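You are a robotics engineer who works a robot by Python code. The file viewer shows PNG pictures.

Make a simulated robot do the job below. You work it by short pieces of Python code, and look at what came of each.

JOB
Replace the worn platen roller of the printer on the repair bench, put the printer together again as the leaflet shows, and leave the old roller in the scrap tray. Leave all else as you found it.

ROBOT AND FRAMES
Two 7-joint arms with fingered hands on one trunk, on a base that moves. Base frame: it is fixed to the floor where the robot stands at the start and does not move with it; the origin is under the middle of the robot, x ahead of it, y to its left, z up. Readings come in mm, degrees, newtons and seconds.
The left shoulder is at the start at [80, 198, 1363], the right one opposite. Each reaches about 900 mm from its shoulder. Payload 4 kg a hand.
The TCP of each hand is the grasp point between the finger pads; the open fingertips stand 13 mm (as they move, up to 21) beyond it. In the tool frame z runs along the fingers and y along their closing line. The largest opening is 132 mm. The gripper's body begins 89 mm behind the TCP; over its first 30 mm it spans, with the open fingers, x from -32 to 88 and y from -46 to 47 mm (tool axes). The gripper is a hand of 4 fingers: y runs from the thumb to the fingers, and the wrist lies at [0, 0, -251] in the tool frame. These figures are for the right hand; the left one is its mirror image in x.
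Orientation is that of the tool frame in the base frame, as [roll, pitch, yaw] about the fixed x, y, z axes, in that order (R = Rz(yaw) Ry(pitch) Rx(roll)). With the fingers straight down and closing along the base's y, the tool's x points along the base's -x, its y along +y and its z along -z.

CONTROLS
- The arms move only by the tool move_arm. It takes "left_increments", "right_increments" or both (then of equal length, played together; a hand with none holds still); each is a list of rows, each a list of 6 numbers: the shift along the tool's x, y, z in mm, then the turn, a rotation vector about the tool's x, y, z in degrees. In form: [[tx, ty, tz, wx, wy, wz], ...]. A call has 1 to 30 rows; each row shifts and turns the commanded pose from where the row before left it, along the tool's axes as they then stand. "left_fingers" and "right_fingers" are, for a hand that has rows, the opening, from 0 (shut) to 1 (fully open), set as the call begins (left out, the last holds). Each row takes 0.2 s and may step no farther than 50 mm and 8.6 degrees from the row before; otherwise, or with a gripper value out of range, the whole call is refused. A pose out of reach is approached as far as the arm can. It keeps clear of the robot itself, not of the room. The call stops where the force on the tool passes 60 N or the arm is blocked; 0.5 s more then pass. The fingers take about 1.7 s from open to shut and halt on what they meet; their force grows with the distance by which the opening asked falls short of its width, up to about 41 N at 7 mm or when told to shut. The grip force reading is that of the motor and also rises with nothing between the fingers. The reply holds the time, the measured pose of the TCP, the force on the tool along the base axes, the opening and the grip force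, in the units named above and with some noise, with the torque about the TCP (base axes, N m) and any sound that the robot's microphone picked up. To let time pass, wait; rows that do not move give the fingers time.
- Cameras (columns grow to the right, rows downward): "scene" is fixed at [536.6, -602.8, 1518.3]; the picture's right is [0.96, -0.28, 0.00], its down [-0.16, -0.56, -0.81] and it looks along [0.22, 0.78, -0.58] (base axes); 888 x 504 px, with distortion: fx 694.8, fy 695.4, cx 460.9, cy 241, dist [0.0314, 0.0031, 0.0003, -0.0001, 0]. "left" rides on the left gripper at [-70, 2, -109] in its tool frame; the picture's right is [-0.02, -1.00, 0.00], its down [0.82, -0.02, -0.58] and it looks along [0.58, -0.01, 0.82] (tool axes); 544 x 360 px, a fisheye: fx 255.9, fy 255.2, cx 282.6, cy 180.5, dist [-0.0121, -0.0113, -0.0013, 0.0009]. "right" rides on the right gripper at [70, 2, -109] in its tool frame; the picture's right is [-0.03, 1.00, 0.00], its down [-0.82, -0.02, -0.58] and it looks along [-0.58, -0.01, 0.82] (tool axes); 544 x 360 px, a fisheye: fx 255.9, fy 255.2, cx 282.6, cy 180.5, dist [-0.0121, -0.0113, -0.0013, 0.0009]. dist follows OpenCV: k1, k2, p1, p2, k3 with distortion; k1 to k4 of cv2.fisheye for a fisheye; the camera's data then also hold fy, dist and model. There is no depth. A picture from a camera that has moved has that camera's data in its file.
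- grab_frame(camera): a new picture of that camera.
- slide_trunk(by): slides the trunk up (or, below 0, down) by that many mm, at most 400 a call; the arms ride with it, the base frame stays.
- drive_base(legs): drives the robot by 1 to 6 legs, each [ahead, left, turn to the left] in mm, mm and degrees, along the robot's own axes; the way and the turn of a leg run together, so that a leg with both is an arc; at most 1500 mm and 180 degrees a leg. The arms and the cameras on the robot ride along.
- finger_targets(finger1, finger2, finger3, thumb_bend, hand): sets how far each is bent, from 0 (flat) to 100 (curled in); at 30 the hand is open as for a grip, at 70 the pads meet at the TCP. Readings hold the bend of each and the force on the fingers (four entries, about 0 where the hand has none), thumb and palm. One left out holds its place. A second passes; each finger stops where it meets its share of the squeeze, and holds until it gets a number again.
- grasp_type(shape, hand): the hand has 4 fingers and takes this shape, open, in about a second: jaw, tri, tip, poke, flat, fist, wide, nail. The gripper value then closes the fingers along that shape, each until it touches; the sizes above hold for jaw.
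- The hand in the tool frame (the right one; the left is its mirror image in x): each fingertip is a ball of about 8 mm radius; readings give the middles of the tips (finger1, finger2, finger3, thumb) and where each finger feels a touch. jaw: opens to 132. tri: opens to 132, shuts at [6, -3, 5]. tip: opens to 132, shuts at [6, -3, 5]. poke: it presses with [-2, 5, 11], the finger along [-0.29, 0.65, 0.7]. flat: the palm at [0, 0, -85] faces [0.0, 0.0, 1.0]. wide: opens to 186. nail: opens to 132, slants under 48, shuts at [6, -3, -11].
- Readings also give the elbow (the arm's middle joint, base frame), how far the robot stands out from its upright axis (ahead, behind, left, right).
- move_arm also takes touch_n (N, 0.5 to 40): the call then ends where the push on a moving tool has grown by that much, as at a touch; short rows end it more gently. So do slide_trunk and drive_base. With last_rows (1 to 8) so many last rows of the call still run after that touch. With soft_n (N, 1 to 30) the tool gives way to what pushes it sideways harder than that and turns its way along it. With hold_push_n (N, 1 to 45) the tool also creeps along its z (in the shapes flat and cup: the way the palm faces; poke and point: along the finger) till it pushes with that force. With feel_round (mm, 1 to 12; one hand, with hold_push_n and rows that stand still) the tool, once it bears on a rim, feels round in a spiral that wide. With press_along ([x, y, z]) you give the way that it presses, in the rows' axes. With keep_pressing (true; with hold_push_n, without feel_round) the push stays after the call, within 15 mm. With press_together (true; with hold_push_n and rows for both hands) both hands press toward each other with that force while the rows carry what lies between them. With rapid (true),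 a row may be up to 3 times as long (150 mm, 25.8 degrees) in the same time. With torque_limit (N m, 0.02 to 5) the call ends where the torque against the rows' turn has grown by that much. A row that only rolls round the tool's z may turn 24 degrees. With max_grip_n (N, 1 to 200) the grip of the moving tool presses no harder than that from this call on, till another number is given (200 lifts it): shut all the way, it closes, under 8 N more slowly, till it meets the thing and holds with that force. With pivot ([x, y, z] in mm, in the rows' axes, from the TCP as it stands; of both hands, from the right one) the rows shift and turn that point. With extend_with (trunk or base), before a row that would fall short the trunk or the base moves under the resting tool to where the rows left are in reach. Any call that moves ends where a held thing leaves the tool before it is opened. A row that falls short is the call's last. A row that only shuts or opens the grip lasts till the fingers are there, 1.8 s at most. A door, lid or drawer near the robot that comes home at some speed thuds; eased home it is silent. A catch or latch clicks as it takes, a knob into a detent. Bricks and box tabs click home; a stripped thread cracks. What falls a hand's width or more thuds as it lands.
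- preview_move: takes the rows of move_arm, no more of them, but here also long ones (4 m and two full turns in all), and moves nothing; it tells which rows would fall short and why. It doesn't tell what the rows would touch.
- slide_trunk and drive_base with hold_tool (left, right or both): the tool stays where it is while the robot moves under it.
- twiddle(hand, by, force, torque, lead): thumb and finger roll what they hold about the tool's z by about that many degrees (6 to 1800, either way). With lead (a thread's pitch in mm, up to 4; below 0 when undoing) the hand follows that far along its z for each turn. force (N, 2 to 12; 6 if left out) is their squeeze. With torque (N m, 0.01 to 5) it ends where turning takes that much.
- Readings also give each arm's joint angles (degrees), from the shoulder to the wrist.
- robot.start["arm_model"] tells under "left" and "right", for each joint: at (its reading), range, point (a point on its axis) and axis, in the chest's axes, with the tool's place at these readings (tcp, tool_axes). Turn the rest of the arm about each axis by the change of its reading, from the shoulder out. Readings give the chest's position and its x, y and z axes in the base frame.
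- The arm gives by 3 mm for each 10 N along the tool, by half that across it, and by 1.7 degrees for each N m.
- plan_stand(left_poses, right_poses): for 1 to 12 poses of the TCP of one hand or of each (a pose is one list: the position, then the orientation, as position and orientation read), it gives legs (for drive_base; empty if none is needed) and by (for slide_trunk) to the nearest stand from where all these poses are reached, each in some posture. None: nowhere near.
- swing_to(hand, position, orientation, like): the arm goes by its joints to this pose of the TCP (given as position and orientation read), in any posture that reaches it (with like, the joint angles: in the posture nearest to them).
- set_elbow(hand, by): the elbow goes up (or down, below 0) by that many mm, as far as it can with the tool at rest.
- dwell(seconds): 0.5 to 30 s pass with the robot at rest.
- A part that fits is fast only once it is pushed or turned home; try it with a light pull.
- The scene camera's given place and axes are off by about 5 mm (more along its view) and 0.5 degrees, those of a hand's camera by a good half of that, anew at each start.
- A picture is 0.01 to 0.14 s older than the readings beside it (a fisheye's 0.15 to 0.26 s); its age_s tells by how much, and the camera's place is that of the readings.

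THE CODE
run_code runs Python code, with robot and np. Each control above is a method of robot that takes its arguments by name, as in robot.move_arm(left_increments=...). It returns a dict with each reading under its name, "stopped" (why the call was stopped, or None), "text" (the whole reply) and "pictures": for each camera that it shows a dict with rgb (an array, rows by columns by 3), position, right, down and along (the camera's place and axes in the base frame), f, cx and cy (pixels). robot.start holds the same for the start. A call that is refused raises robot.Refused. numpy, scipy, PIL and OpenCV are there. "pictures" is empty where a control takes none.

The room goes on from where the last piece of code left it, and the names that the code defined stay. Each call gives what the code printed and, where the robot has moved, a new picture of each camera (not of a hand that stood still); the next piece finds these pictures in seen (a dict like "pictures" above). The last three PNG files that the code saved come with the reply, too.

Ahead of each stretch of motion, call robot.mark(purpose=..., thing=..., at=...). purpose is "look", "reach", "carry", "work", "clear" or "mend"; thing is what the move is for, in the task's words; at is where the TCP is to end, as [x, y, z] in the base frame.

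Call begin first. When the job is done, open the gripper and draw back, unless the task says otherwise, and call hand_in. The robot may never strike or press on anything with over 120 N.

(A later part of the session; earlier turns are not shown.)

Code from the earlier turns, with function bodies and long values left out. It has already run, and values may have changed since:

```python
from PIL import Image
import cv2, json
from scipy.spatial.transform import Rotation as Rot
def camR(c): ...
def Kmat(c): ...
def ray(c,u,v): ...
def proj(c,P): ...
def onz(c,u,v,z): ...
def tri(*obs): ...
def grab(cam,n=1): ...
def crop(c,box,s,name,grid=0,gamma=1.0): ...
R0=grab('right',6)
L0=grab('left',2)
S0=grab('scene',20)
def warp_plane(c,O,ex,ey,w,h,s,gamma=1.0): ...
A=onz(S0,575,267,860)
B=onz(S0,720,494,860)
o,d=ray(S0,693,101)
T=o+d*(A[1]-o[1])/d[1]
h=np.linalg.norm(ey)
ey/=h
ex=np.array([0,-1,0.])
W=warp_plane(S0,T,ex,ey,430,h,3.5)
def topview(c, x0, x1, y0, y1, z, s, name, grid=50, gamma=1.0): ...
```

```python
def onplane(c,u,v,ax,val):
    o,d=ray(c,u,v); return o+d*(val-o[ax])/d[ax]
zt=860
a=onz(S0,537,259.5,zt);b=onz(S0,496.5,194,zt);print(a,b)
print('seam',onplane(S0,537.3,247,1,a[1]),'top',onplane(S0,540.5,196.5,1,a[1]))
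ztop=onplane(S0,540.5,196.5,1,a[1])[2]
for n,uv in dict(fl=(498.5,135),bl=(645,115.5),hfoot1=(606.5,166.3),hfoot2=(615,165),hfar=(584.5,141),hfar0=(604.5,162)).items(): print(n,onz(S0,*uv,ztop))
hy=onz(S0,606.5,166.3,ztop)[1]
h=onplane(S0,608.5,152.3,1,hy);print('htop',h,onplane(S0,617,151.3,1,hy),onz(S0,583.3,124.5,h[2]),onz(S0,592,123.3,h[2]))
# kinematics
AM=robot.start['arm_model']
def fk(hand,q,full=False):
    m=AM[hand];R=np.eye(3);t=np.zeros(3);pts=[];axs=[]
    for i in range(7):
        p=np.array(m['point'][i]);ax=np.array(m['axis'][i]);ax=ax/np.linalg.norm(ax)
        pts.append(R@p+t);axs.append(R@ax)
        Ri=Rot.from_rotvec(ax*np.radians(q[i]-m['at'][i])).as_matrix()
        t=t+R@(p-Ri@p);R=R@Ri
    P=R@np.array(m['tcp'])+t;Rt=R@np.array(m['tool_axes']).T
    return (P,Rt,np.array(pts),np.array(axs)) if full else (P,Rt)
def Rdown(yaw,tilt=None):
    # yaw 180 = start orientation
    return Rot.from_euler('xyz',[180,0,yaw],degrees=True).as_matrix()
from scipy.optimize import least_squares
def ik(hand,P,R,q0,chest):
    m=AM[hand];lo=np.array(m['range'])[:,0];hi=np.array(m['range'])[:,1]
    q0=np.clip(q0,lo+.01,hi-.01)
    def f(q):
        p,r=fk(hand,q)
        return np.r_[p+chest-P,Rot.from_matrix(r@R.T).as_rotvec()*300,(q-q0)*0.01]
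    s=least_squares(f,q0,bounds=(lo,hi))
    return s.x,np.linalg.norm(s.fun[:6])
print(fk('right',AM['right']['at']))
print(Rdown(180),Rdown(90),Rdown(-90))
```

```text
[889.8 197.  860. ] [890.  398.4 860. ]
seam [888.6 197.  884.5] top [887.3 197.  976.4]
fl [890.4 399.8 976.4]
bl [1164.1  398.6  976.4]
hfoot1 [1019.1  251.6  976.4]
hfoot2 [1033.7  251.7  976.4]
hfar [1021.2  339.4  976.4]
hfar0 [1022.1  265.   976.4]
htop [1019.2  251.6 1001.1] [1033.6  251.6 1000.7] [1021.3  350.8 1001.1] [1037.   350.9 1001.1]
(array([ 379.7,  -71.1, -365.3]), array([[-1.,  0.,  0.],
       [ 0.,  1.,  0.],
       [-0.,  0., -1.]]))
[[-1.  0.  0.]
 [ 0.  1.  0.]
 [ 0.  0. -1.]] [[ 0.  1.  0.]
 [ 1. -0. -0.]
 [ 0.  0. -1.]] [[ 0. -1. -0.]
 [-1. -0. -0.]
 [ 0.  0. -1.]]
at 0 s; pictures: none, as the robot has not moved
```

```python
def ikm(hand,P,R,chest,n=6,q0=None):
    m=AM[hand];lo=np.array(m['range'])[:,0];hi=np.array(m['range'])[:,1]
    rs=np.random.RandomState(0);best=None
    q0=np.array(m['at']) if q0 is None else np.array(q0)
    q,e=ik(hand,np.array(P,float),R,q0,chest)
    if e<1: return q,e
    best=(q,e)
    for i in range(n):
        qq=q0.copy();qq[4:]=rs.uniform(lo[4:],hi[4:])
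        q,e=ik(hand,np.array(P,float),R,qq,chest)
        if e<best[1]: best=(q,e)
        if e<1: break
    return best
T={'right':[('handle',[1027,300,992]),('handleup',[1027,300,1120]),('inner',[960,350,900]),('innerup',[960,350,1010]),('newroller',[885,75,890]),('pin',[718,65,880]),('pinup',[718,65,980]),('head',[840,-100,900])],
   'left':[('handle',[1027,300,992]),('handleup',[1027,300,1120]),('inner',[960,250,900]),('tray',[1010,640,900]),('pins',[700,700,885]),('posts',[740,640,900]),('cover',[760,295,965])]}
for X,Z in [(400,1363),(440,1363)]:
  chest=np.array([X,300,Z]);print('stand',X,Z)
  for hand in T:
    for n,P in T[hand]:
        for yaw in (90,180,-90,0):
            q,e=ik(hand,np.array(P,float),Rdown(yaw),np.array(AM[hand]['at']),chest)
            if e>1:
                q,e=ikm(hand,P,Rdown(yaw),chest,3)
                print(hand,n,yaw,q,round(e,1),'*')
            else: print(hand,n,yaw,q,round(e,1))
```

```text
right handle 180 [-19.9  40.5  27.5  35.6 132.7 130.4  62.6] 0.0
right handle -90 [-19.9  39.2  33.3  29.1 134.9 127.1 -25.3] 0.0
right handle 0 [ -19.9   38.5   42.3   16.5  139.   120.2 -111.1] 0.0 *
right handleup 90 [-19.9  48.4  32.   37.6 105.7 164.  125.5] 0.0
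right handleup 180 [-19.9  47.2  36.9  32.2 111.4 157.9  41.2] 0.0
right handleup -90 [-19.9  46.   46.1  20.1 120.6 147.1 -39.6] 0.0
right handleup 0 [ -19.9   47.1   53.9    5.9  128.7  136.4 -121.5] 0.0 *
right inner 90 [-27.3  27.8  25.4  44.9 138.2 121.6 165.4] 0.0
right inner 180 [-27.3  26.3  30.2  40.3 139.3 119.6  76.6] 0.0
right inner -90 [-27.3  24.9  35.3  34.9 140.7 117.1 -12. ] 0.0
right inner 0 [-27.3  23.3  45.3  22.5 143.9 111.1 -98.8] 0.0 *
right innerup 90 [-27.3  31.3  27.9  55.7 114.9 153.9 142.2] 0.0
right innerup 180 [-27.3  26.8  40.6  44.1 121.8 145.5  59.1] 0.0
right innerup -90 [-27.3  24.2  50.7  33.  127.4 138.2 -25.4] 0.0
right innerup 0 [ -27.3   23.    62.2   17.2  134.   128.4 -108.7] 0.0 *
right newroller 90 [  3.8  -7.7  43.9  71.5 127.6 137.8 123.9] 0.0
right newroller 180 [  3.8 -13.   55.7  61.5 131.9 131.6  38.2] 0.0
right newroller -90 [  3.8 -17.3  66.4  51.5 135.8 125.5 -48. ] 0.0
right newroller 0 [   3.8  -22.1   82.4   33.7  141.7  115.3 -132.1] 0.0 *
right pin 90 [  8.8 -40.9  45.9 102.8 127.5 138.  118.7] 0.0
right pin 180 [  8.8 -49.9  60.2  92.9 133.1 129.8  34.3] 0.0
right pin -90 [  8.8 -58.1  72.8  83.8 137.7 122.3 -51. ] 0.0
right pin 0 [   8.8  -66.    85.    74.6  142.   114.8 -136.8] 0.0 *
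right pinup 90 [  8.8 -54.1  74.4  97.7 105.7 164.   96.9] 0.0
right pinup 180 [  8.8 -59.4  80.9  93.5 114.7 154.1  15.9] 0.0
right pinup -90 [  8.8 -66.   88.8  88.5 122.2 145.  -66.5] 0.0
right pinup 0 [   8.8  -66.    88.8   88.5  122.2  144.9 -156.5] 0.0 *
right head 90 [ 29.2  -7.6  47.4  68.3 127.1 138.4  98. ] 0.0
right head 180 [ 29.2 -12.9  59.5  57.7 131.8 131.7  12.7] 0.0
right head -90 [ 29.2 -16.8  70.   47.3 135.9 125.4 -73.3] 0.0
right head 0 [ 29.2  18.2  -5.4 103.6 111.2 158.  172. ] 0.1
left handle 90 [ -19.8   39.7   29.9   33.3   46.6 -129.3   66.3] 0.0
left handle 180 [ -19.8   38.7   35.3   26.8   44.4 -125.8  154.1] 0.0
left handle -90 [-19.8  38.3  41.   18.8 138.3 121.4 -22. ] 0.0 *
left handle 0 [ -19.7   41.2   24.4   39.    48.5 -132.2  -21.8] 0.0
left handleup 90 [ -19.7   47.5   34.8   34.9   71.4 -160.8   91.1] 0.0
left handleup 180 [ -19.8   45.9   45.7   20.9   60.  -147.7  169.7] 0.0
left handleup -90 [-19.7  46.1  50.8  12.6 125.2 141.2 -35.1] 0.0 *
left handleup 0 [ -19.7   48.2   32.3   37.5   74.4 -164.     4.1] 0.0
left inner 90 [ -27.2   25.    34.5   36.1   39.7 -117.7   66.8] 0.0
left inner 180 [ -27.2   23.9   39.4   30.5   38.2 -115.   155.3] 0.0
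left inner -90 [-27.2  23.2  45.1  23.  143.9 111.3  -9.1] 0.0 *
left inner 0 [ -27.1   26.3   29.7   41.1   41.  -120.   -21.9] 0.0
left tray 90 [  15.1   28.9   29.7   36.6   39.2 -117.    24.2] 0.0
left tray 180 [  15.1   27.8   34.1   31.7   38.  -114.8  112.9] 0.0
left tray -90 [ 15.   26.7  43.5  19.  145.2 108.6 -49.9] 0.0 *
left tray 0 [  15.1   30.1   25.5   40.7   40.2 -118.8  -64.8] 0.0
left pins 90 [  42.5  -31.1   49.4   90.6   54.  -140.1   11.5] 0.0
left pins 180 [  42.5  -40.1   65.2   78.8   47.5 -130.9   95.1] 0.0
left pins -90 [ 42.5 -56.1  95.   53.  143.2 112.4 -79.3] 0.0 *
left pins 0 [  42.5  -21.4   32.3  102.3   61.3 -149.4  -71.2] 0.0
left posts 90 [  28.7  -31.5   50.4   92.5   58.  -145.4   29.4] 0.0
left posts 180 [  28.7  -42.3   68.8   78.9   49.4 -133.5  110.7] 0.0
left posts -90 [ 28.7 -57.   95.   56.7 141.1 116.4 -67.6] 0.0 *
left posts 0 [  28.7  -15.6   22.9  110.7   74.3 -164.   -44.4] 0.0
left cover 90 [ -35.7  -29.1   70.6   74.5   67.7 -156.8  103.4] 0.0
left cover 180 [ -35.7  -42.    95.    53.1  129.9  134.7 -104.5] 0.0 *
left cover -90 [-35.7 -42.   95.   53.1 129.9 134.7 -14.5] 0.0 *
left cover 0 [ -35.6  -25.9   65.    79.    74.4 -164.    20. ] 0.0
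stand 440 1363
right handle 90 [-21.3  30.6  29.   51.8 122.  145.3 143.2] 0.0
right handle 180 [-21.3  27.4  38.7  42.7 126.2 139.8  57.5] 0.0
right handle -90 [-21.3  25.1  47.4  33.1 130.3 134.  -28.4] 0.0
right handle 0 [ -21.3   23.9   58.6   17.8  136.1  125.1 -112.6] 0.0 *
right handleup 90 [-21.3  33.2  57.   27.8 105.7 164.  127. ] 0.0
right handleup 180 [-21.3  33.2  57.   27.8 105.7 164.   37. ] 0.0
right handleup -90 [-21.3  32.7  64.2  17.5 116.3 152.2 -42.4] 0.0
right handleup 0 [ -21.3   34.1   71.8    3.2  125.7  140.5 -123.1] 0.0 *
right inner 90 [-29.3  17.5  31.5  53.6 133.9 128.6 163.2] 0.0
right inner 180 [-29.3  15.1  38.2  47.4 135.8 125.6  75.1] 0.0
right inner -90 [-29.3  13.   45.1  40.4 137.9 122.1 -12.8] 0.0
right inner 0 [-29.3  10.5  57.2  25.9 142.  114.7 -98.7] 0.0 *
right innerup 90 [-29.3  20.2  38.6  59.2 105.7 164.  135. ] 0.0
right innerup 180 [-29.3  16.2  49.4  49.3 115.1 153.6  54.5] 0.0
right innerup -90 [-29.3  12.5  62.1  35.6 124.  142.7 -26.7] 0.0
right innerup 0 [ -29.3   10.8   74.5   18.9  132.   131.6 -108.7] 0.0 *
right newroller 90 [  4.2 -16.1  45.7  79.8 125.2 141.1 121. ] 0.0
right newroller 180 [  4.2 -22.9  59.5  68.7 130.7 133.4  36.5] 0.0
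right newroller -90 [  4.2 -28.4  71.5  58.  135.3 126.3 -48.9] 0.0
right newroller 0 [   4.2  -35.1   89.3   39.7  141.8  115.1 -132.4] 0.0 *
right pin 90 [ 10.5 -48.3  44.5 109.8 129.8 134.7 119.3] 0.0
right pin 180 [ 10.5 -57.2  57.8 101.  134.7 127.2  34.3] 0.0
right pin -90 [ 10.5 -65.6  69.8  92.9 139.  120.1 -51.5] 0.0
right pin 0 [  10.5  -66.    70.5   92.5  139.2  119.7 -141.3] 0.0 *
right pinup 90 [ 10.5 -60.2  69.4 108.8 105.7 164.   95.2] 0.0
right pinup 180 [ 10.5 -66.   75.9 105.  115.1 153.6  14.7] 0.0
right pinup -90 [ 10.5 -66.   75.9 105.  115.1 153.6 -75.3] 0.0
right pinup 0 [  10.5  -66.    75.9  105.   115.1  153.6 -165.4] 0.0 *
right head 90 [ 32.1 -15.6  50.1  74.9 125.2 141.1  93.1] 0.0
right head 180 [ 32.1 -22.1  64.   63.2 131.  132.9   8.9] 0.0
right head -90 [ 32.1 -27.1  75.5  52.4 135.6 125.8 -76.5] 0.0
right head 0 [ 32.1  -2.8  24.9  93.2 114.1 154.7 172. ] 0.0
left handle 90 [ -21.2   26.6   41.    40.6   52.9 -138.5   74. ] 0.0
left handle 180 [ -21.2   24.6   49.5   30.8   48.8 -132.6  159.9] 0.0
left handle -90 [-21.2  23.8  56.4  21.4 134.9 127.1 -24. ] 0.0 *
left handle 0 [ -21.2   29.7   31.3   49.9   57.2 -144.2  -11.7] 0.0
left handleup 90 [ -21.2   33.    57.3   27.8   74.4 -164.    95.5] 0.0
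left handleup 180 [ -21.2   32.7   66.7   13.6   60.9 -148.8  172. ] 0.0
left handleup -90 [-21.2  32.9  68.1  11.  121.  146.6 -37.9] 0.0 *
left handleup 0 [ -21.2   33.    57.2   27.8   74.4 -164.     5.5] 0.0
left inner 90 [ -29.2   13.3   43.4   42.5   42.8 -123.2   72. ] 0.0
left inner 180 [ -29.2   11.6   50.    35.1   40.6 -119.4  159.8] 0.0
left inner -90 [-29.2  10.4  56.7  26.8 141.8 115.2  -9. ] 0.0 *
left inner 0 [ -29.2   15.5   36.6   49.1   44.8 -126.5  -16. ] 0.0
left tray 90 [  16.2   16.2   38.8   44.7   43.2 -124.    27. ] 0.0
left tray 180 [  16.2   14.3   45.2   38.    41.3 -120.6  115. ] 0.0
left tray -90 [ 16.2  12.2  57.8  22.  143.2 112.5 -53.1] 0.0 *
left tray 0 [  16.2   18.3   32.5   50.6   45.  -126.8  -61.3] 0.0
left pins 90 [  48.2  -35.6   47.6   97.2   54.3 -140.6    6.1] 0.0
left pins 180 [  48.2  -45.4   63.7   85.6   47.7 -131.1   89.5] 0.0
left pins -90 [  48.2  -57.5   83.7   70.    40.2 -118.8  172. ] 0.0
left pins 0 [  48.2  -25.4   30.4  108.6   61.9 -150.1  -76.3] 0.0
left posts 90 [  32.9  -37.1   48.3  100.5   58.5 -146.    25.7] 0.0
left posts 180 [  32.8  -48.9   67.1   87.3   49.4 -133.6  106.6] 0.0
left posts -90 [ 32.8 -66.   93.8  66.7 141.3 116.  -71.5] 0.0 *
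left posts 0 [  32.9  -21.4   22.3  117.1   74.3 -164.   -48.6] 0.0
left cover 90 [ -39.9  -37.4   73.    80.5   68.  -157.1  107.9] 0.0
left cover 180 [ -39.9  -50.9   95.    62.8  128.8  136.2 -101.3] 0.0 *
left cover -90 [-39.9 -50.8  95.   62.8 128.8 136.2 -11.3] 0.0 *
left cover 0 [ -39.9  -34.2   67.8   84.4   74.4 -164.    24.2] 0.0
at 0 s; pictures: none, as the robot has not moved
```

```python
ST={}
LOG=[]
def upd(r,show=True,hands=('left','right')):
    for k,v in r.items():
        if k not in('pictures','text'): ST[k]=v
    LOG.append({k:v for k,v in r.items() if k!='pictures'})
    if show:
        print('t',r.get('clock'),'stopped:',r.get('stopped'))
        for h in hands:
            if h+'_position' in r:
                print(h,r[h+'_position'],r[h+'_orientation'],'F',r[h+'_wrist_force'],'M',r[h+'_moment'],'w',r[h+'_width'],'g',r[h+'_grip_force'])
        known=('clock','left_','right_','trunk travel','robot x','stands out','chest ')
        for l in r['text'].split('\n'):
            if l.strip() and not l.startswith(known): print('  >',l)
    return r
upd(robot.start,False)
robot.mark(purpose='reach',thing='printer on the repair bench',at=[793,230,996])
r=upd(robot.drive_base(legs=[[410,300,0]]))
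print(r['text'])
```

```text
t 3.1 stopped: None
left [805.0, 628.0, 1025.1] [179.9, 0.1, -180.0] F [-0.6, -0.5, 0.3] M [0.01, 0.01, 0.02] w 132.3 g 0.1
right [785.8, 230.8, 997.5] [-179.9, 0.0, 179.9] F [0.1, -0.4, -0.5] M [-0.01, 0.02, -0.01] w 131.8 g 0.0
clock: 3.1
left_position: [805.0, 628.0, 1025.1]
left_orientation: [179.9, 0.1, -180.0]
left_wrist_force: [-0.6, -0.5, 0.3]
left_moment: [0.01, 0.01, 0.02]
left_width: 132.3
left_grip_force: 0.1
left_shape: jaw
left_bend: [30.0, 30.0, 30.0, 30.0]
left_finger forces: [0.1, 0.0, 0.0, 0.0, 0.0, 0.0]
left_fingertips: [[-17.8, 74.2, 5.0], [18.0, 74.0, 5.1], [18.5, -73.3, 5.3], [-18.7, -74.4, 5.8]]
left_joint angles: [22.0, -38.8, 95.3, 60.5, 70.4, -159.9, 138.4]
left_elbow: [536.8, 520.4, 1174.8]
right_position: [785.8, 230.8, 997.5]
right_orientation: [-179.9, 0.0, 179.9]
right_wrist_force: [0.1, -0.4, -0.5]
right_moment: [-0.01, 0.02, -0.01]
right_width: 131.8
right_grip_force: 0.0
right_shape: jaw
right_bend: [30.0, 30.0, 30.0, 30.0]
right_finger forces: [0.0, 0.1, 0.1, 0.0, 0.0, 0.1]
right_fingertips: [[17.8, 73.8, 5.2], [-17.9, 73.7, 4.3], [-17.7, -74.4, 5.2], [17.7, -73.5, 5.9]]
right_joint angles: [-22.9, -38.2, 82.8, 73.4, 105.7, 163.9, 38.7]
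right_elbow: [523.7, 122.0, 1137.5]
trunk travel left (down, up): [-773.0, 67.0]
robot x, y, heading: [406.1, 300.8, 0.2]
stands out: [492.0, 275.0, 409.0, 312.0]
chest position: [406.1, 302.3, 1363.3]
chest axes: [[1.0, 0.0, 0.0006], [0.0, 1.0, 0.0007], [-0.0006, -0.0007, 1.0]]
at 3 s; pictures: scene, right, left
```

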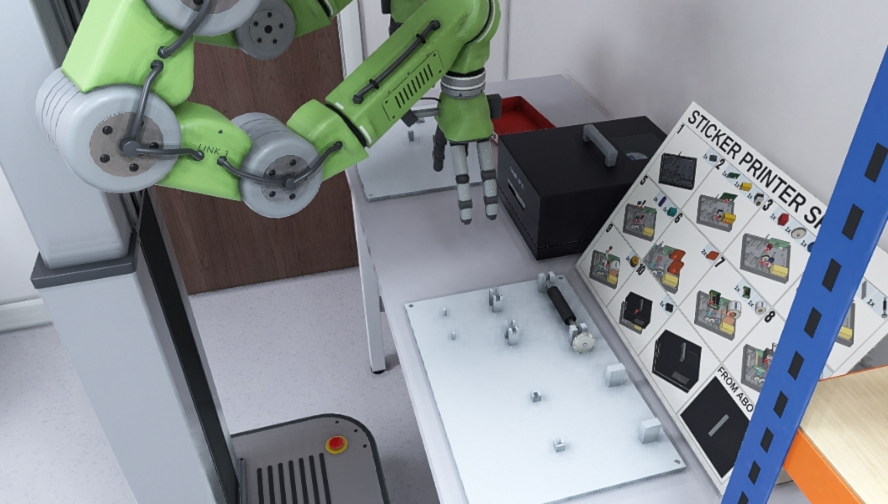

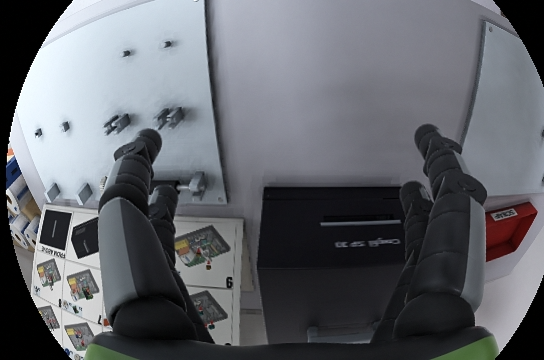

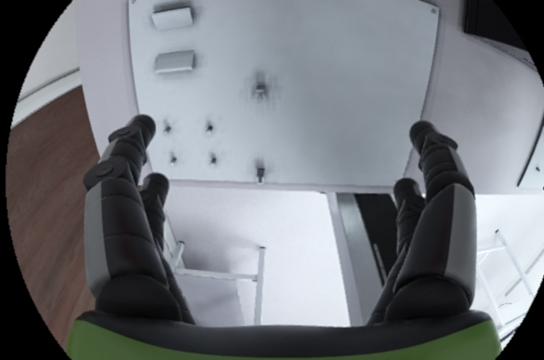

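```python
R1=grab('right',8);L1=grab('left',8)
crop(R1,(0,0,280,220),5,'a.png',20)
crop(R1,(240,160,544,360),5,'b.png',20,0.6)
crop(L1,(120,0,544,200),3.5,'c.png',20)
for c in (R1,L1): print(c['position'],np.round(camR(c),4).tolist())
```

```text
[ 717.2  232.9 1105.9] [[0.0263, 0.8152, 0.5786], [0.9997, -0.0213, -0.0154], [-0.0003, 0.5788, -0.8155]]
[ 873.5  630.6 1133.9] [[0.0243, -0.8165, -0.5769], [-0.9997, -0.021, -0.0124], [-0.0021, 0.5769, -0.8168]]
at 3 s; pictures: a.png, b.png, c.png
```

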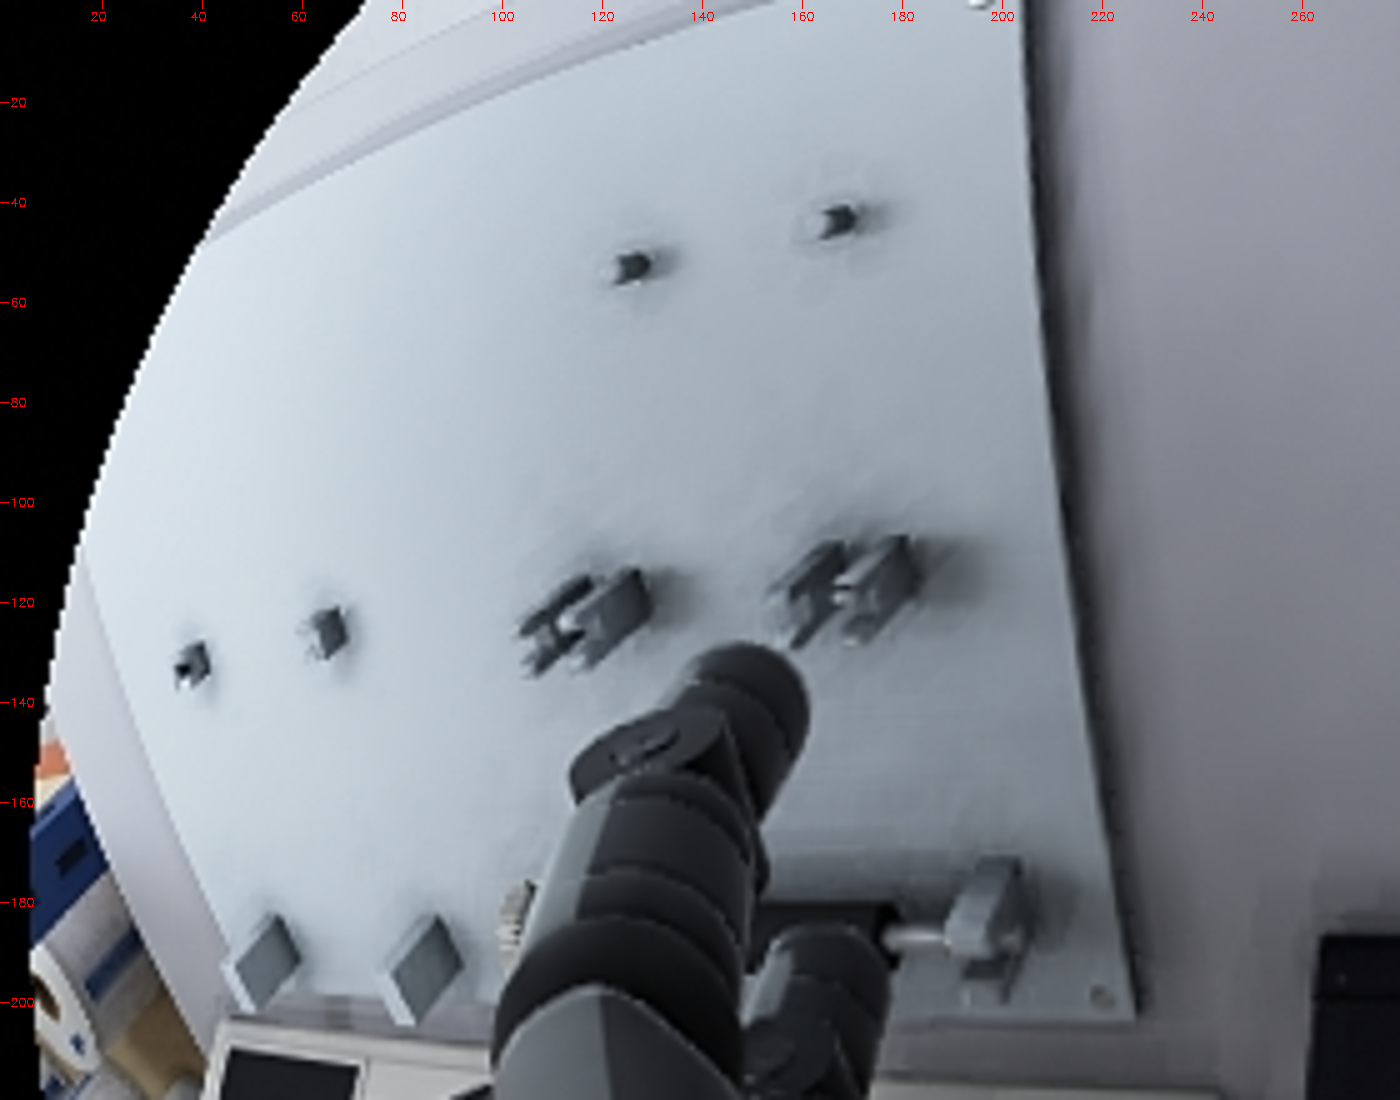

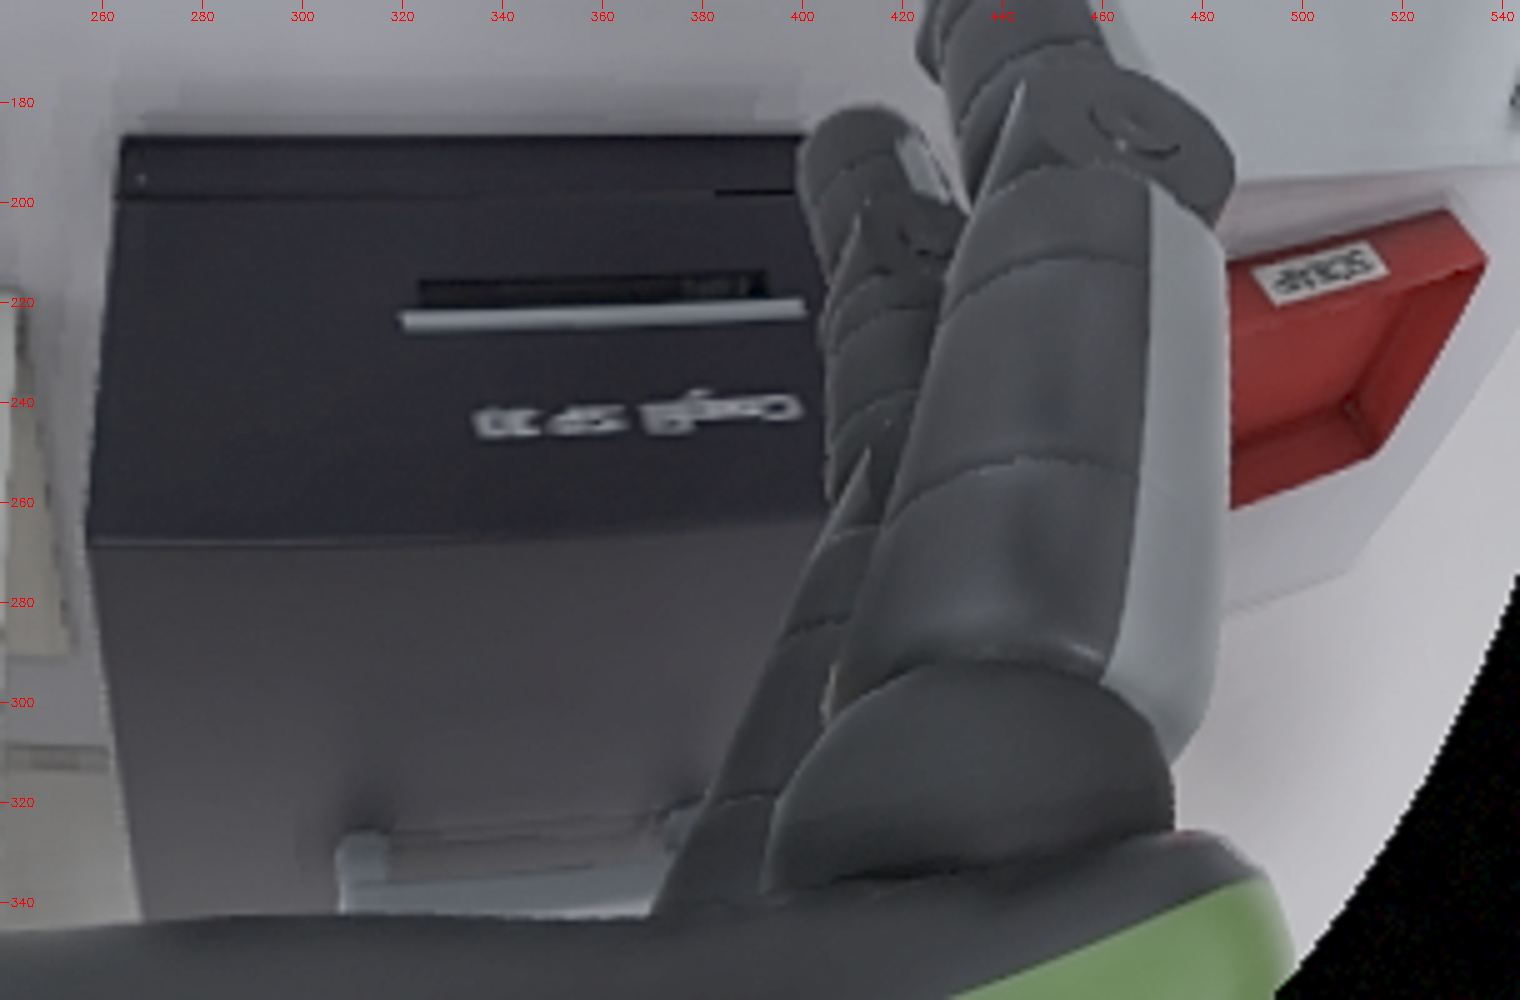

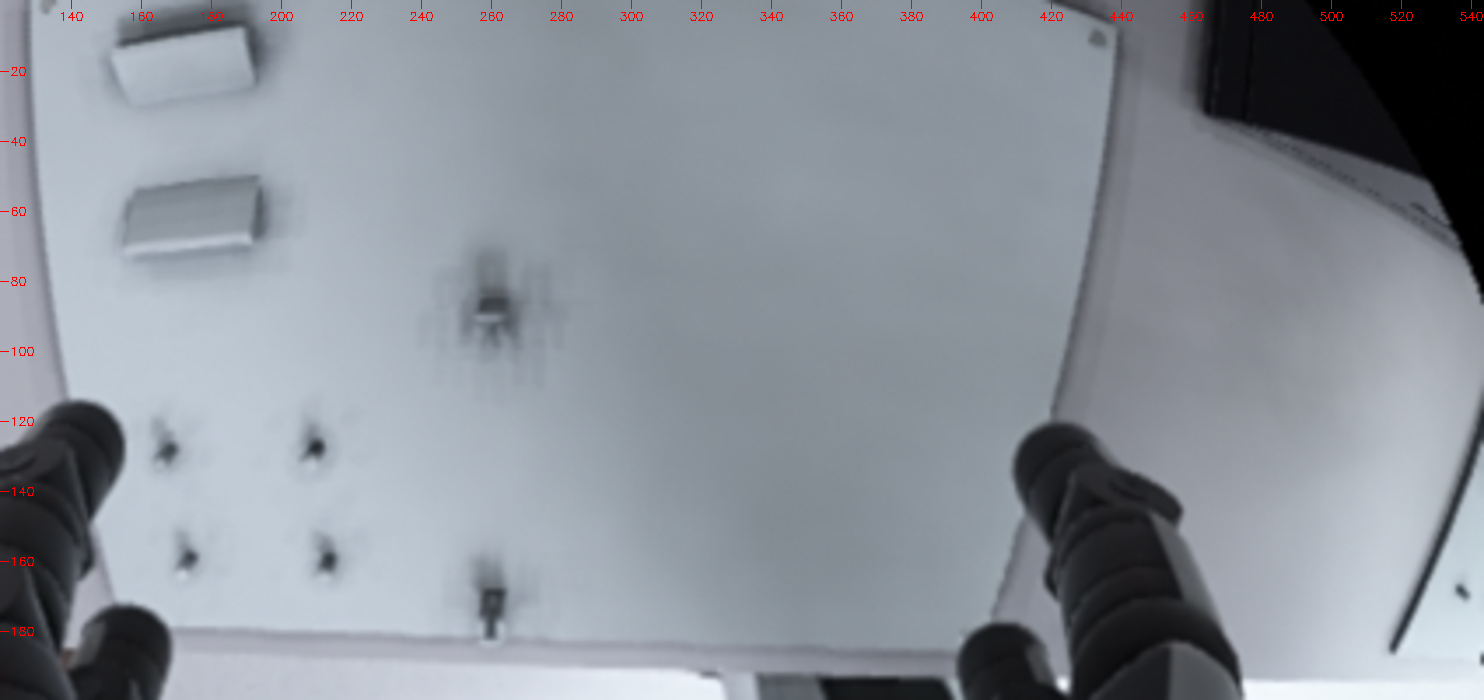

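```python
print('p1b',tri((S0,560,277.5),(R1,219.8,198.8)))
print('p2b',tri((S0,493.5,176),(L1,433,10.5)))
print('p2d',tri((S0,448.3,103),(L1,133,1)))
print('pr FR bottom',tri((S0,537,259.5),(R1,263.7,186.6)))
print('pr FR top',tri((S0,540.5,196.5),(R1,257.3,268)))
print('pr FL bottom',tri((S0,496.5,194),(L1,464,32.5)))
print('handle foot',tri((S0,606.5,166.3),(R1,308,326)))
print('pin',tri((S0,444,313.5),(R1,169,43)),tri((S0,453,337.5),(R1,128,52.5)))
W=warp_plane(R1,T0:=np.array([1086.8,163,1116.]),ex,ey,430,h if np.isscalar(h) else 296,3.0)
Image.fromarray(W).save('a.png')
crop(R1,(420,0,544,220),5,'b.png',20)
```

```text
p1b (array([911.7, 148.2, 860.8]), [4.6, 4.6])
p2b (array([912.3, 464.6, 858.1]), [6.0, 6.0])
p2d (array([916.8, 804.4, 854.3]), [6.1, 6.1])
pr FR bottom (array([896.7, 204.7, 856.9]), [4.6, 4.6])
pr FR top (array([893.5, 205.3, 976. ]), [5.5, 5.5])
pr FL bottom (array([899.7, 410. , 853.1]), [5.5, 5.5])
handle foot (array([1021. ,  254. ,  980.4]), [5.0, 5.0])
pin (array([721.1, 119.9, 855.5]), [2.3, 2.3]) (array([720.4,  68.7, 855.8]), [2.5, 2.5])
at 3 s; pictures: a.png, b.png
```

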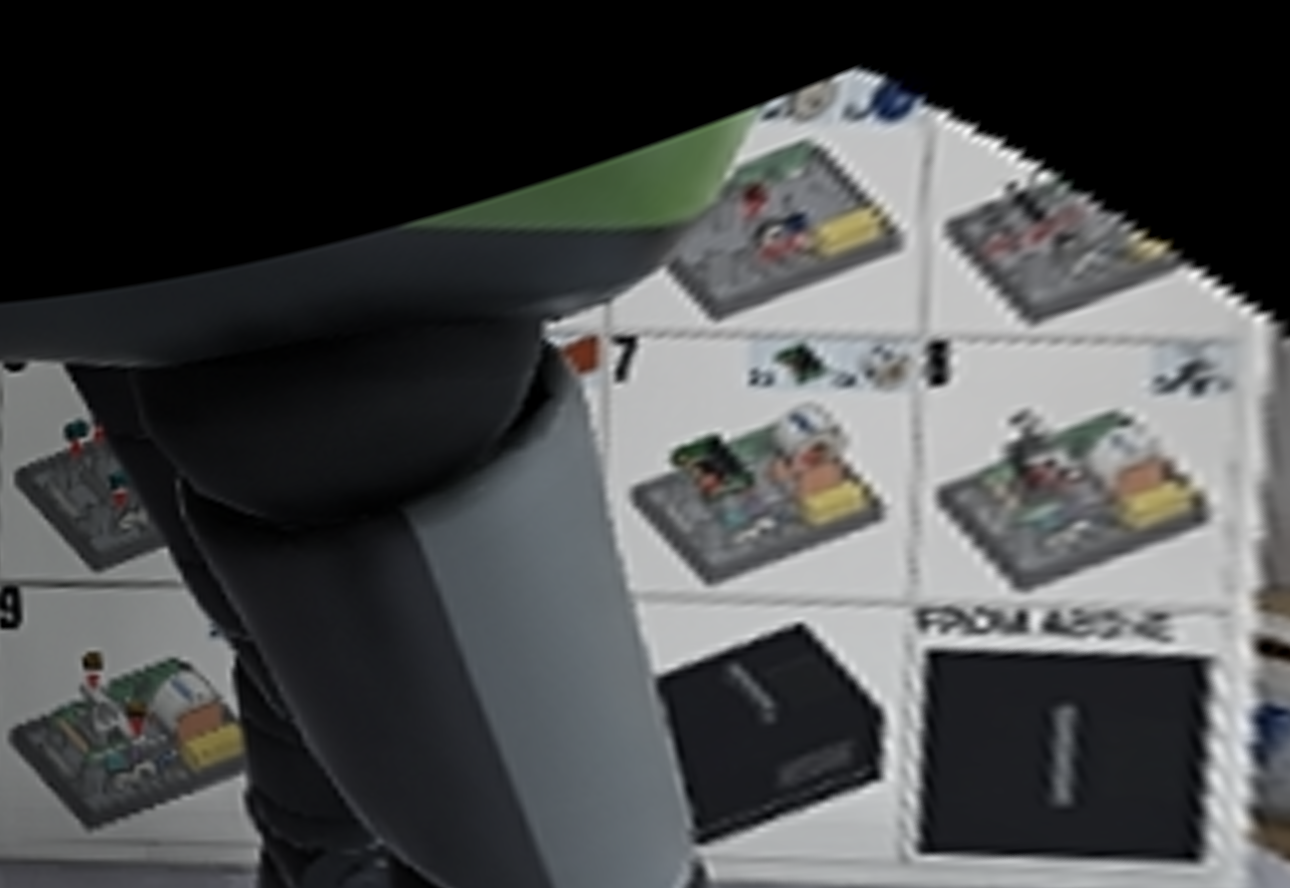

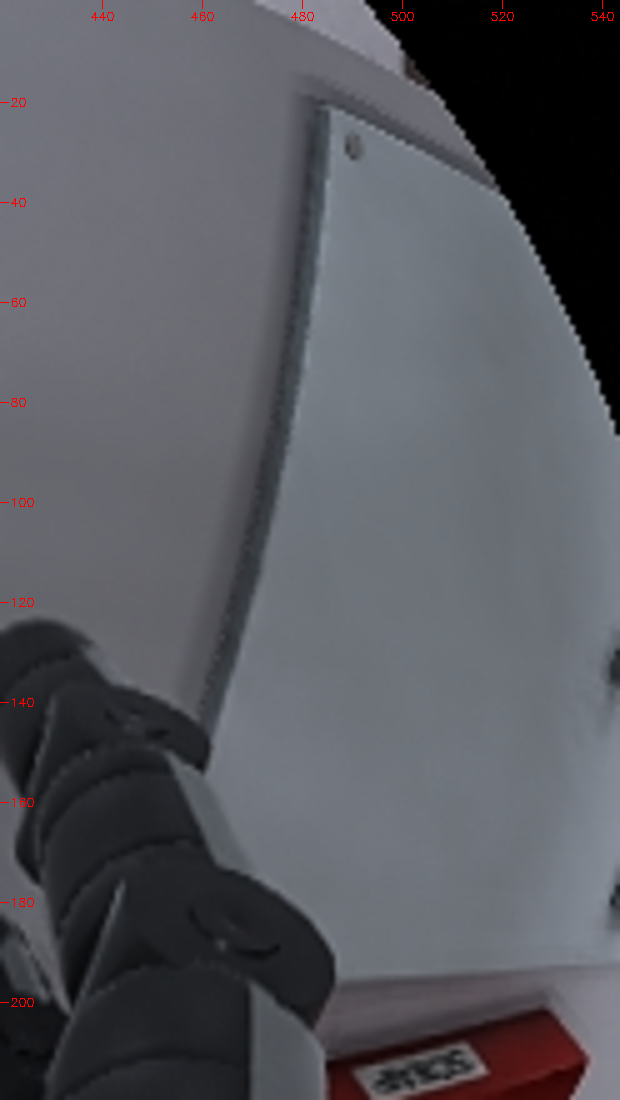

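```python
from scipy.spatial.transform import Slerp
def eul2R(e): return Rot.from_euler('xyz',e,degrees=True).as_matrix()
def pose(hand): return np.array(ST[hand+'_position'],float),eul2R(ST[hand+'_orientation'])
def grab(cam,n=1):
    fs=[];ps=[];Rs=[];tp={'left':[],'right':[]};tr={'left':[],'right':[]}
    for i in range(n):
        r=robot.grab_frame(camera=cam); c=dict(r['pictures'][cam]); fs.append(c['rgb'].astype(np.float32))
        ps.append(c['position']);Rs.append(camR(c))
        for h in tp:
            if h+'_position' in r: tp[h].append(r[h+'_position']);tr[h].append(eul2R(r[h+'_orientation']))
    c['f32']=np.mean(fs,0);c['rgb']=np.clip(c['f32']+.5,0,255).astype(np.uint8)
    c['position']=np.mean(ps,0);Rm=Rot.from_matrix(np.array(Rs)).mean().as_matrix()
    c['right'],c['down'],c['along']=Rm.T
    c['cam']=cam;c['pstd']=np.std(ps,0)
    for h in tp:
        if tp[h]: c[h+'_tcp']=np.mean(tp[h],0);c[h+'_R']=Rot.from_matrix(np.array(tr[h])).mean().as_matrix()
    c['st']=dict(ST)
    return c
def plan(hand,wps,step=40,astep=7.5,blend=30,start=None,ease=True):
    """wps: list of (P,R or None). rounded polyline, rotation spread over the way to each given R. returns rows, poses"""
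    P0,R0_=start if start is not None else pose(hand)
    Ps=[P0]+[np.array(w[0],float) for w in wps]
    pts=[Ps[0]];idx=[0]
    for i in range(1,len(Ps)):
        if i<len(Ps)-1:
            a,b,c=Ps[i-1],Ps[i],Ps[i+1]
            bl=wps[i-1][2] if len(wps[i-1])>2 else blend
            d1=min(bl,np.linalg.norm(b-a)*(0.5 if i>1 else 0.9));d2=min(bl,np.linalg.norm(c-b)*(0.5 if i<len(Ps)-2 else 0.9))
            p=b+(a-b)/max(np.linalg.norm(a-b),1e-9)*d1;q=b+(c-b)/max(np.linalg.norm(c-b),1e-9)*d2
            for k,t in enumerate(np.linspace(0,1,21)):
                pts.append((1-t)**2*p+2*t*(1-t)*b+t*t*q)
                if k==10: idx.append(len(pts)-1)
        else: pts.append(Ps[i]);idx.append(len(pts)-1)
    pts=np.array(pts);s=np.r_[0,np.cumsum(np.linalg.norm(np.diff(pts,axis=0),axis=1)+1e-6)]
    ks=[0.];kR=[R0_]
    for i,w in enumerate(wps):
        if w[1] is not None: ks.append(s[idx[i+1]]);kR.append(w[1])
    if ks[-1]<s[-1]: ks.append(s[-1]);kR.append(kR[-1])
    sl=Slerp(ks,Rot.from_matrix(np.array(kR)))
    ss=np.linspace(0,s[-1],600);ss[-1]=min(ss[-1],ks[-1])
    PP=np.stack([np.interp(ss,s,pts[:,j]) for j in range(3)],1);RR=sl(ss)
    cost=np.maximum(np.linalg.norm(np.diff(PP,axis=0),axis=1)/step,np.degrees((RR[:-1].inv()*RR[1:]).magnitude())/astep)
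    C=np.r_[0,np.cumsum(cost)]
    n=max(1,int(np.ceil(C[-1])))
    if ease and n>=2:
        n=int(np.ceil(C[-1]+1.2)); w=np.ones(n); w[0]=.5; w[-1]=.3
        if n>=5: n+=1; w=np.ones(n); w[0]=.4;w[1]=.8;w[-2]=.6;w[-1]=.25
    else: w=np.ones(n)
    cs=np.cumsum(w)/w.sum()*C[-1];si=np.minimum(np.interp(cs,C,ss),ks[-1])
    rows=[];poses=[];Pc,Rc=P0,R0_
    for x in si:
        P=np.array([np.interp(x,s,pts[:,j]) for j in range(3)]);R=sl(x).as_matrix()
        rows.append(np.r_[Rc.T@(P-Pc),np.degrees(Rot.from_matrix(Rc.T@R).as_rotvec())].round(4).tolist());poses.append((P,R));Pc,Rc=P,R
    return rows,poses
def go(hand,wps,width=None,step=40,astep=7.5,blend=30,ease=True,hold=0,start=None,show=True,**kw):
    rows,poses=plan(hand,wps,step,astep,blend,start,ease)
    rows+=[[0]*6]*hold
    assert len(rows)<=30,len(rows)
    a={hand+'_increments':rows}
    if width is not None: a[hand+'_fingers']=float(np.clip(width/132.,0,1))
    r=robot.move_arm(**a,**kw)
    return upd(r,show,(hand,))
def prev(hand,wps,**k):
    rows,poses=plan(hand,wps,**k)
    r=robot.preview_move(**{hand+'_increments':rows}); print(len(rows),r['text'])
wps=[([830,245,1065],None,60),([1028,303,1060],Rdown(90))]
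prev('right',wps)
robot.mark(purpose='reach',thing='printer cover',at=[1028,303,995])
r=go('right',wps,width=56)
print(r['right_fingertips'],r['right_joint angles'],r['chest position'])
R2=grab('right',6);print(R2['pstd'],R2.get('right_tcp'))
```

```text
15 right hand would fall short: row 4 (row 4: joint 3, 6 at its end (1 is at the shoulder); short by 12.0 mm and 3.0 degrees; another posture of the arm reaches the last pose; with extend_with the robot looks for a place from which the rows are in reach)
right fingertips at the last pose, as now bent (base frame): [[1104.0, 322.0, 1055.0], [1104.0, 286.0, 1055.0], [956.0, 286.0, 1055.0], [956.0, 322.0, 1055.0]]
t 5.1 stopped: None
right [825.9, 243.9, 1039.4] [179.9, 0.4, 161.7] F [-1.2, -0.2, -0.6] M [0.02, 0.0, -0.01] w 46.4 g 0.2
  > right hand out of reach, approached as far as the arm can: row 4 (row 4: joint 3, 6 at its end (1 is at the shoulder); short by 12.0 mm and 3.0 degrees)
  > right joints allow a turn about the tool's z of: [110.0, -230.0]
[[17.8, 27.1, 4.0], [-18.2, 26.7, 4.1], [-17.9, -27.0, 3.8], [18.2, -31.3, 4.2]] [-22.5, -31.9, 94.8, 55.9, 104.6, 165.0, 55.5] [408.5, 303.2, 1363.2]
[0. 0. 0.] None
at 5 s; pictures: scene, right
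```

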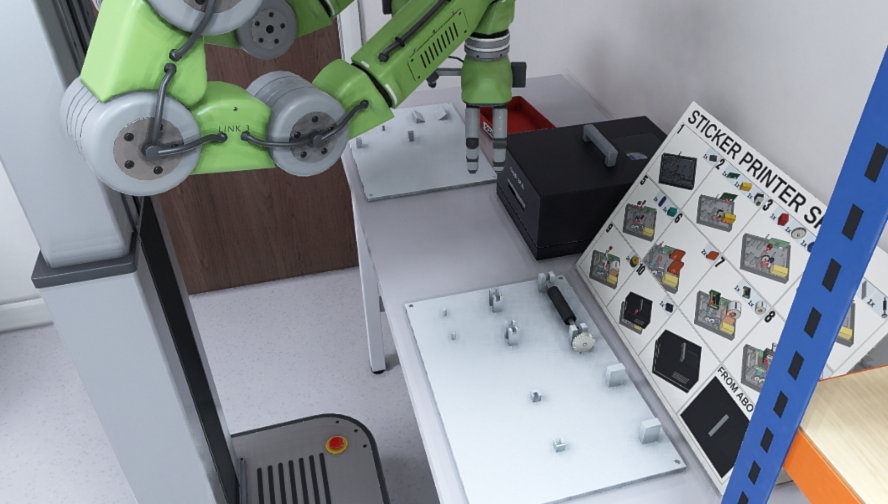

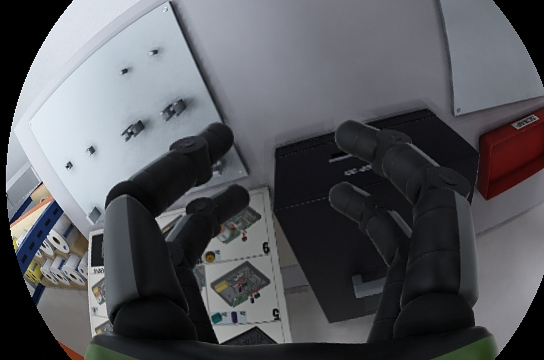

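```python
def maxz(hand,d,lo=-520,hi=-100):
    sh=np.array(AM[hand]['point'][1])
    for i in range(9):
        m=(lo+hi)/2
        q,e=ik(hand,np.array([sh[0]+d,sh[1],m]),Rdown(180 if hand=='right' else 90),np.array(AM[hand]['at']),np.zeros(3))
        if e<0.5: lo=m
        else: hi=m
    return lo
for d in (200,240,280,320,360,400,450,500,550): print(d,round(maxz('right',d,-450)))
sh=np.array(AM['right']['point'][1])
for z in (-400,-450,-480,-510,-540):
    lo,hi=400,700
    for i in range(9):
        m=(lo+hi)/2
        q,e=ik('right',np.array([sh[0]+m,sh[1],z]),Rdown(180),np.array([0,40,27,35,132,130,62.]),np.zeros(3))
        if e<.5: lo=m
        else: hi=m
    print('z',z,'maxd',round(lo))
def go(hand,wps,width=None,step=40,astep=7.5,blend=30,ease=True,hold=0,start=None,show=True,check=True,**kw):
    rows,poses=plan(hand,wps,step,astep,blend,start,ease)
    if check:
        t=robot.preview_move(**{hand+'_increments':rows})['text']
        if 'fall short' in t and 'not fall short' not in t and 'no row' not in t: raise RuntimeError('PREVIEW: '+t)
    rows+=[[0]*6]*hold
    assert len(rows)<=30,len(rows)
    a={hand+'_increments':rows}
    if width is not None: a[hand+'_fingers']=float(np.clip(width/132.,0,1))
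    r=robot.move_arm(**a,**kw)
    return upd(r,show,(hand,))
prev('right',[([1028,303,1040],Rdown(90))])
print(robot.grab_frame(camera='right').keys())
```

```text
200 -366
240 -342
280 -341
320 -338
360 -327
400 -306
450 -257
500 -181
550 -140
z -400 maxd 630
z -450 maxd 616
z -480 maxd 606
z -510 maxd 593
z -540 maxd 579
12 every row is in reach
right fingertips at the last pose, as now bent (base frame): [[1058.0, 319.0, 1034.0], [1058.0, 283.0, 1034.0], [994.0, 284.0, 1034.0], [992.0, 320.0, 1034.0]]
dict_keys(['stopped', 'text', 'taken', 'pictures'])
at 5 s; pictures: scene
```

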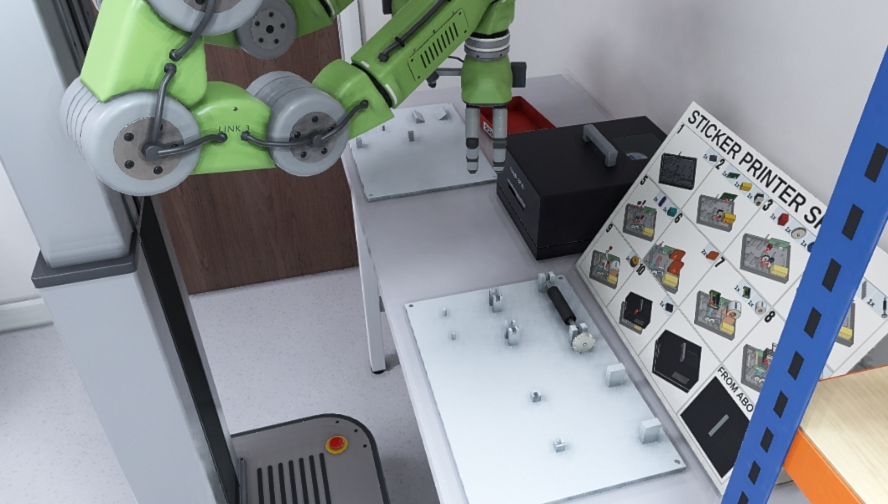

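```python
robot.mark(purpose='reach',thing='printer cover',at=[1028,303,995])
r=go('right',[([1027,303,1040],Rdown(90))],width=52)
print(r['right_fingertips'],r['right_joint angles'],r['chest position'])
R3=grab('right',6)
a=robot.grab_frame(camera='right')['pictures']['right']['rgb'].astype(float);b=robot.grab_frame(camera='right')['pictures']['right']['rgb'].astype(float)
print(np.std(a-b),R3['position'])
crop(R3,(0,0,544,360),2.8,'a.png',20,0.6)
```

```text
t 8.7 stopped: None
right [1025.2, 301.9, 1038.8] [-179.8, -0.3, 89.8] F [0.7, 0.5, 0.1] M [-0.02, -0.04, -0.01] w 51.7 g 0.1
  > right joints allow a turn about the tool's z of: [40.0, -330.0]
[[17.7, 34.5, 5.1], [-17.9, 34.0, 4.9], [-18.0, -33.4, 5.3], [17.9, -34.5, 5.3]] [-19.9, 36.5, 37.5, 35.9, 125.0, 142.0, 144.8] [410.3, 303.4, 1367.8]
5.327994139900135 [1028.   371.1 1148.1]
at 9 s; pictures: scene, right, a.png
```

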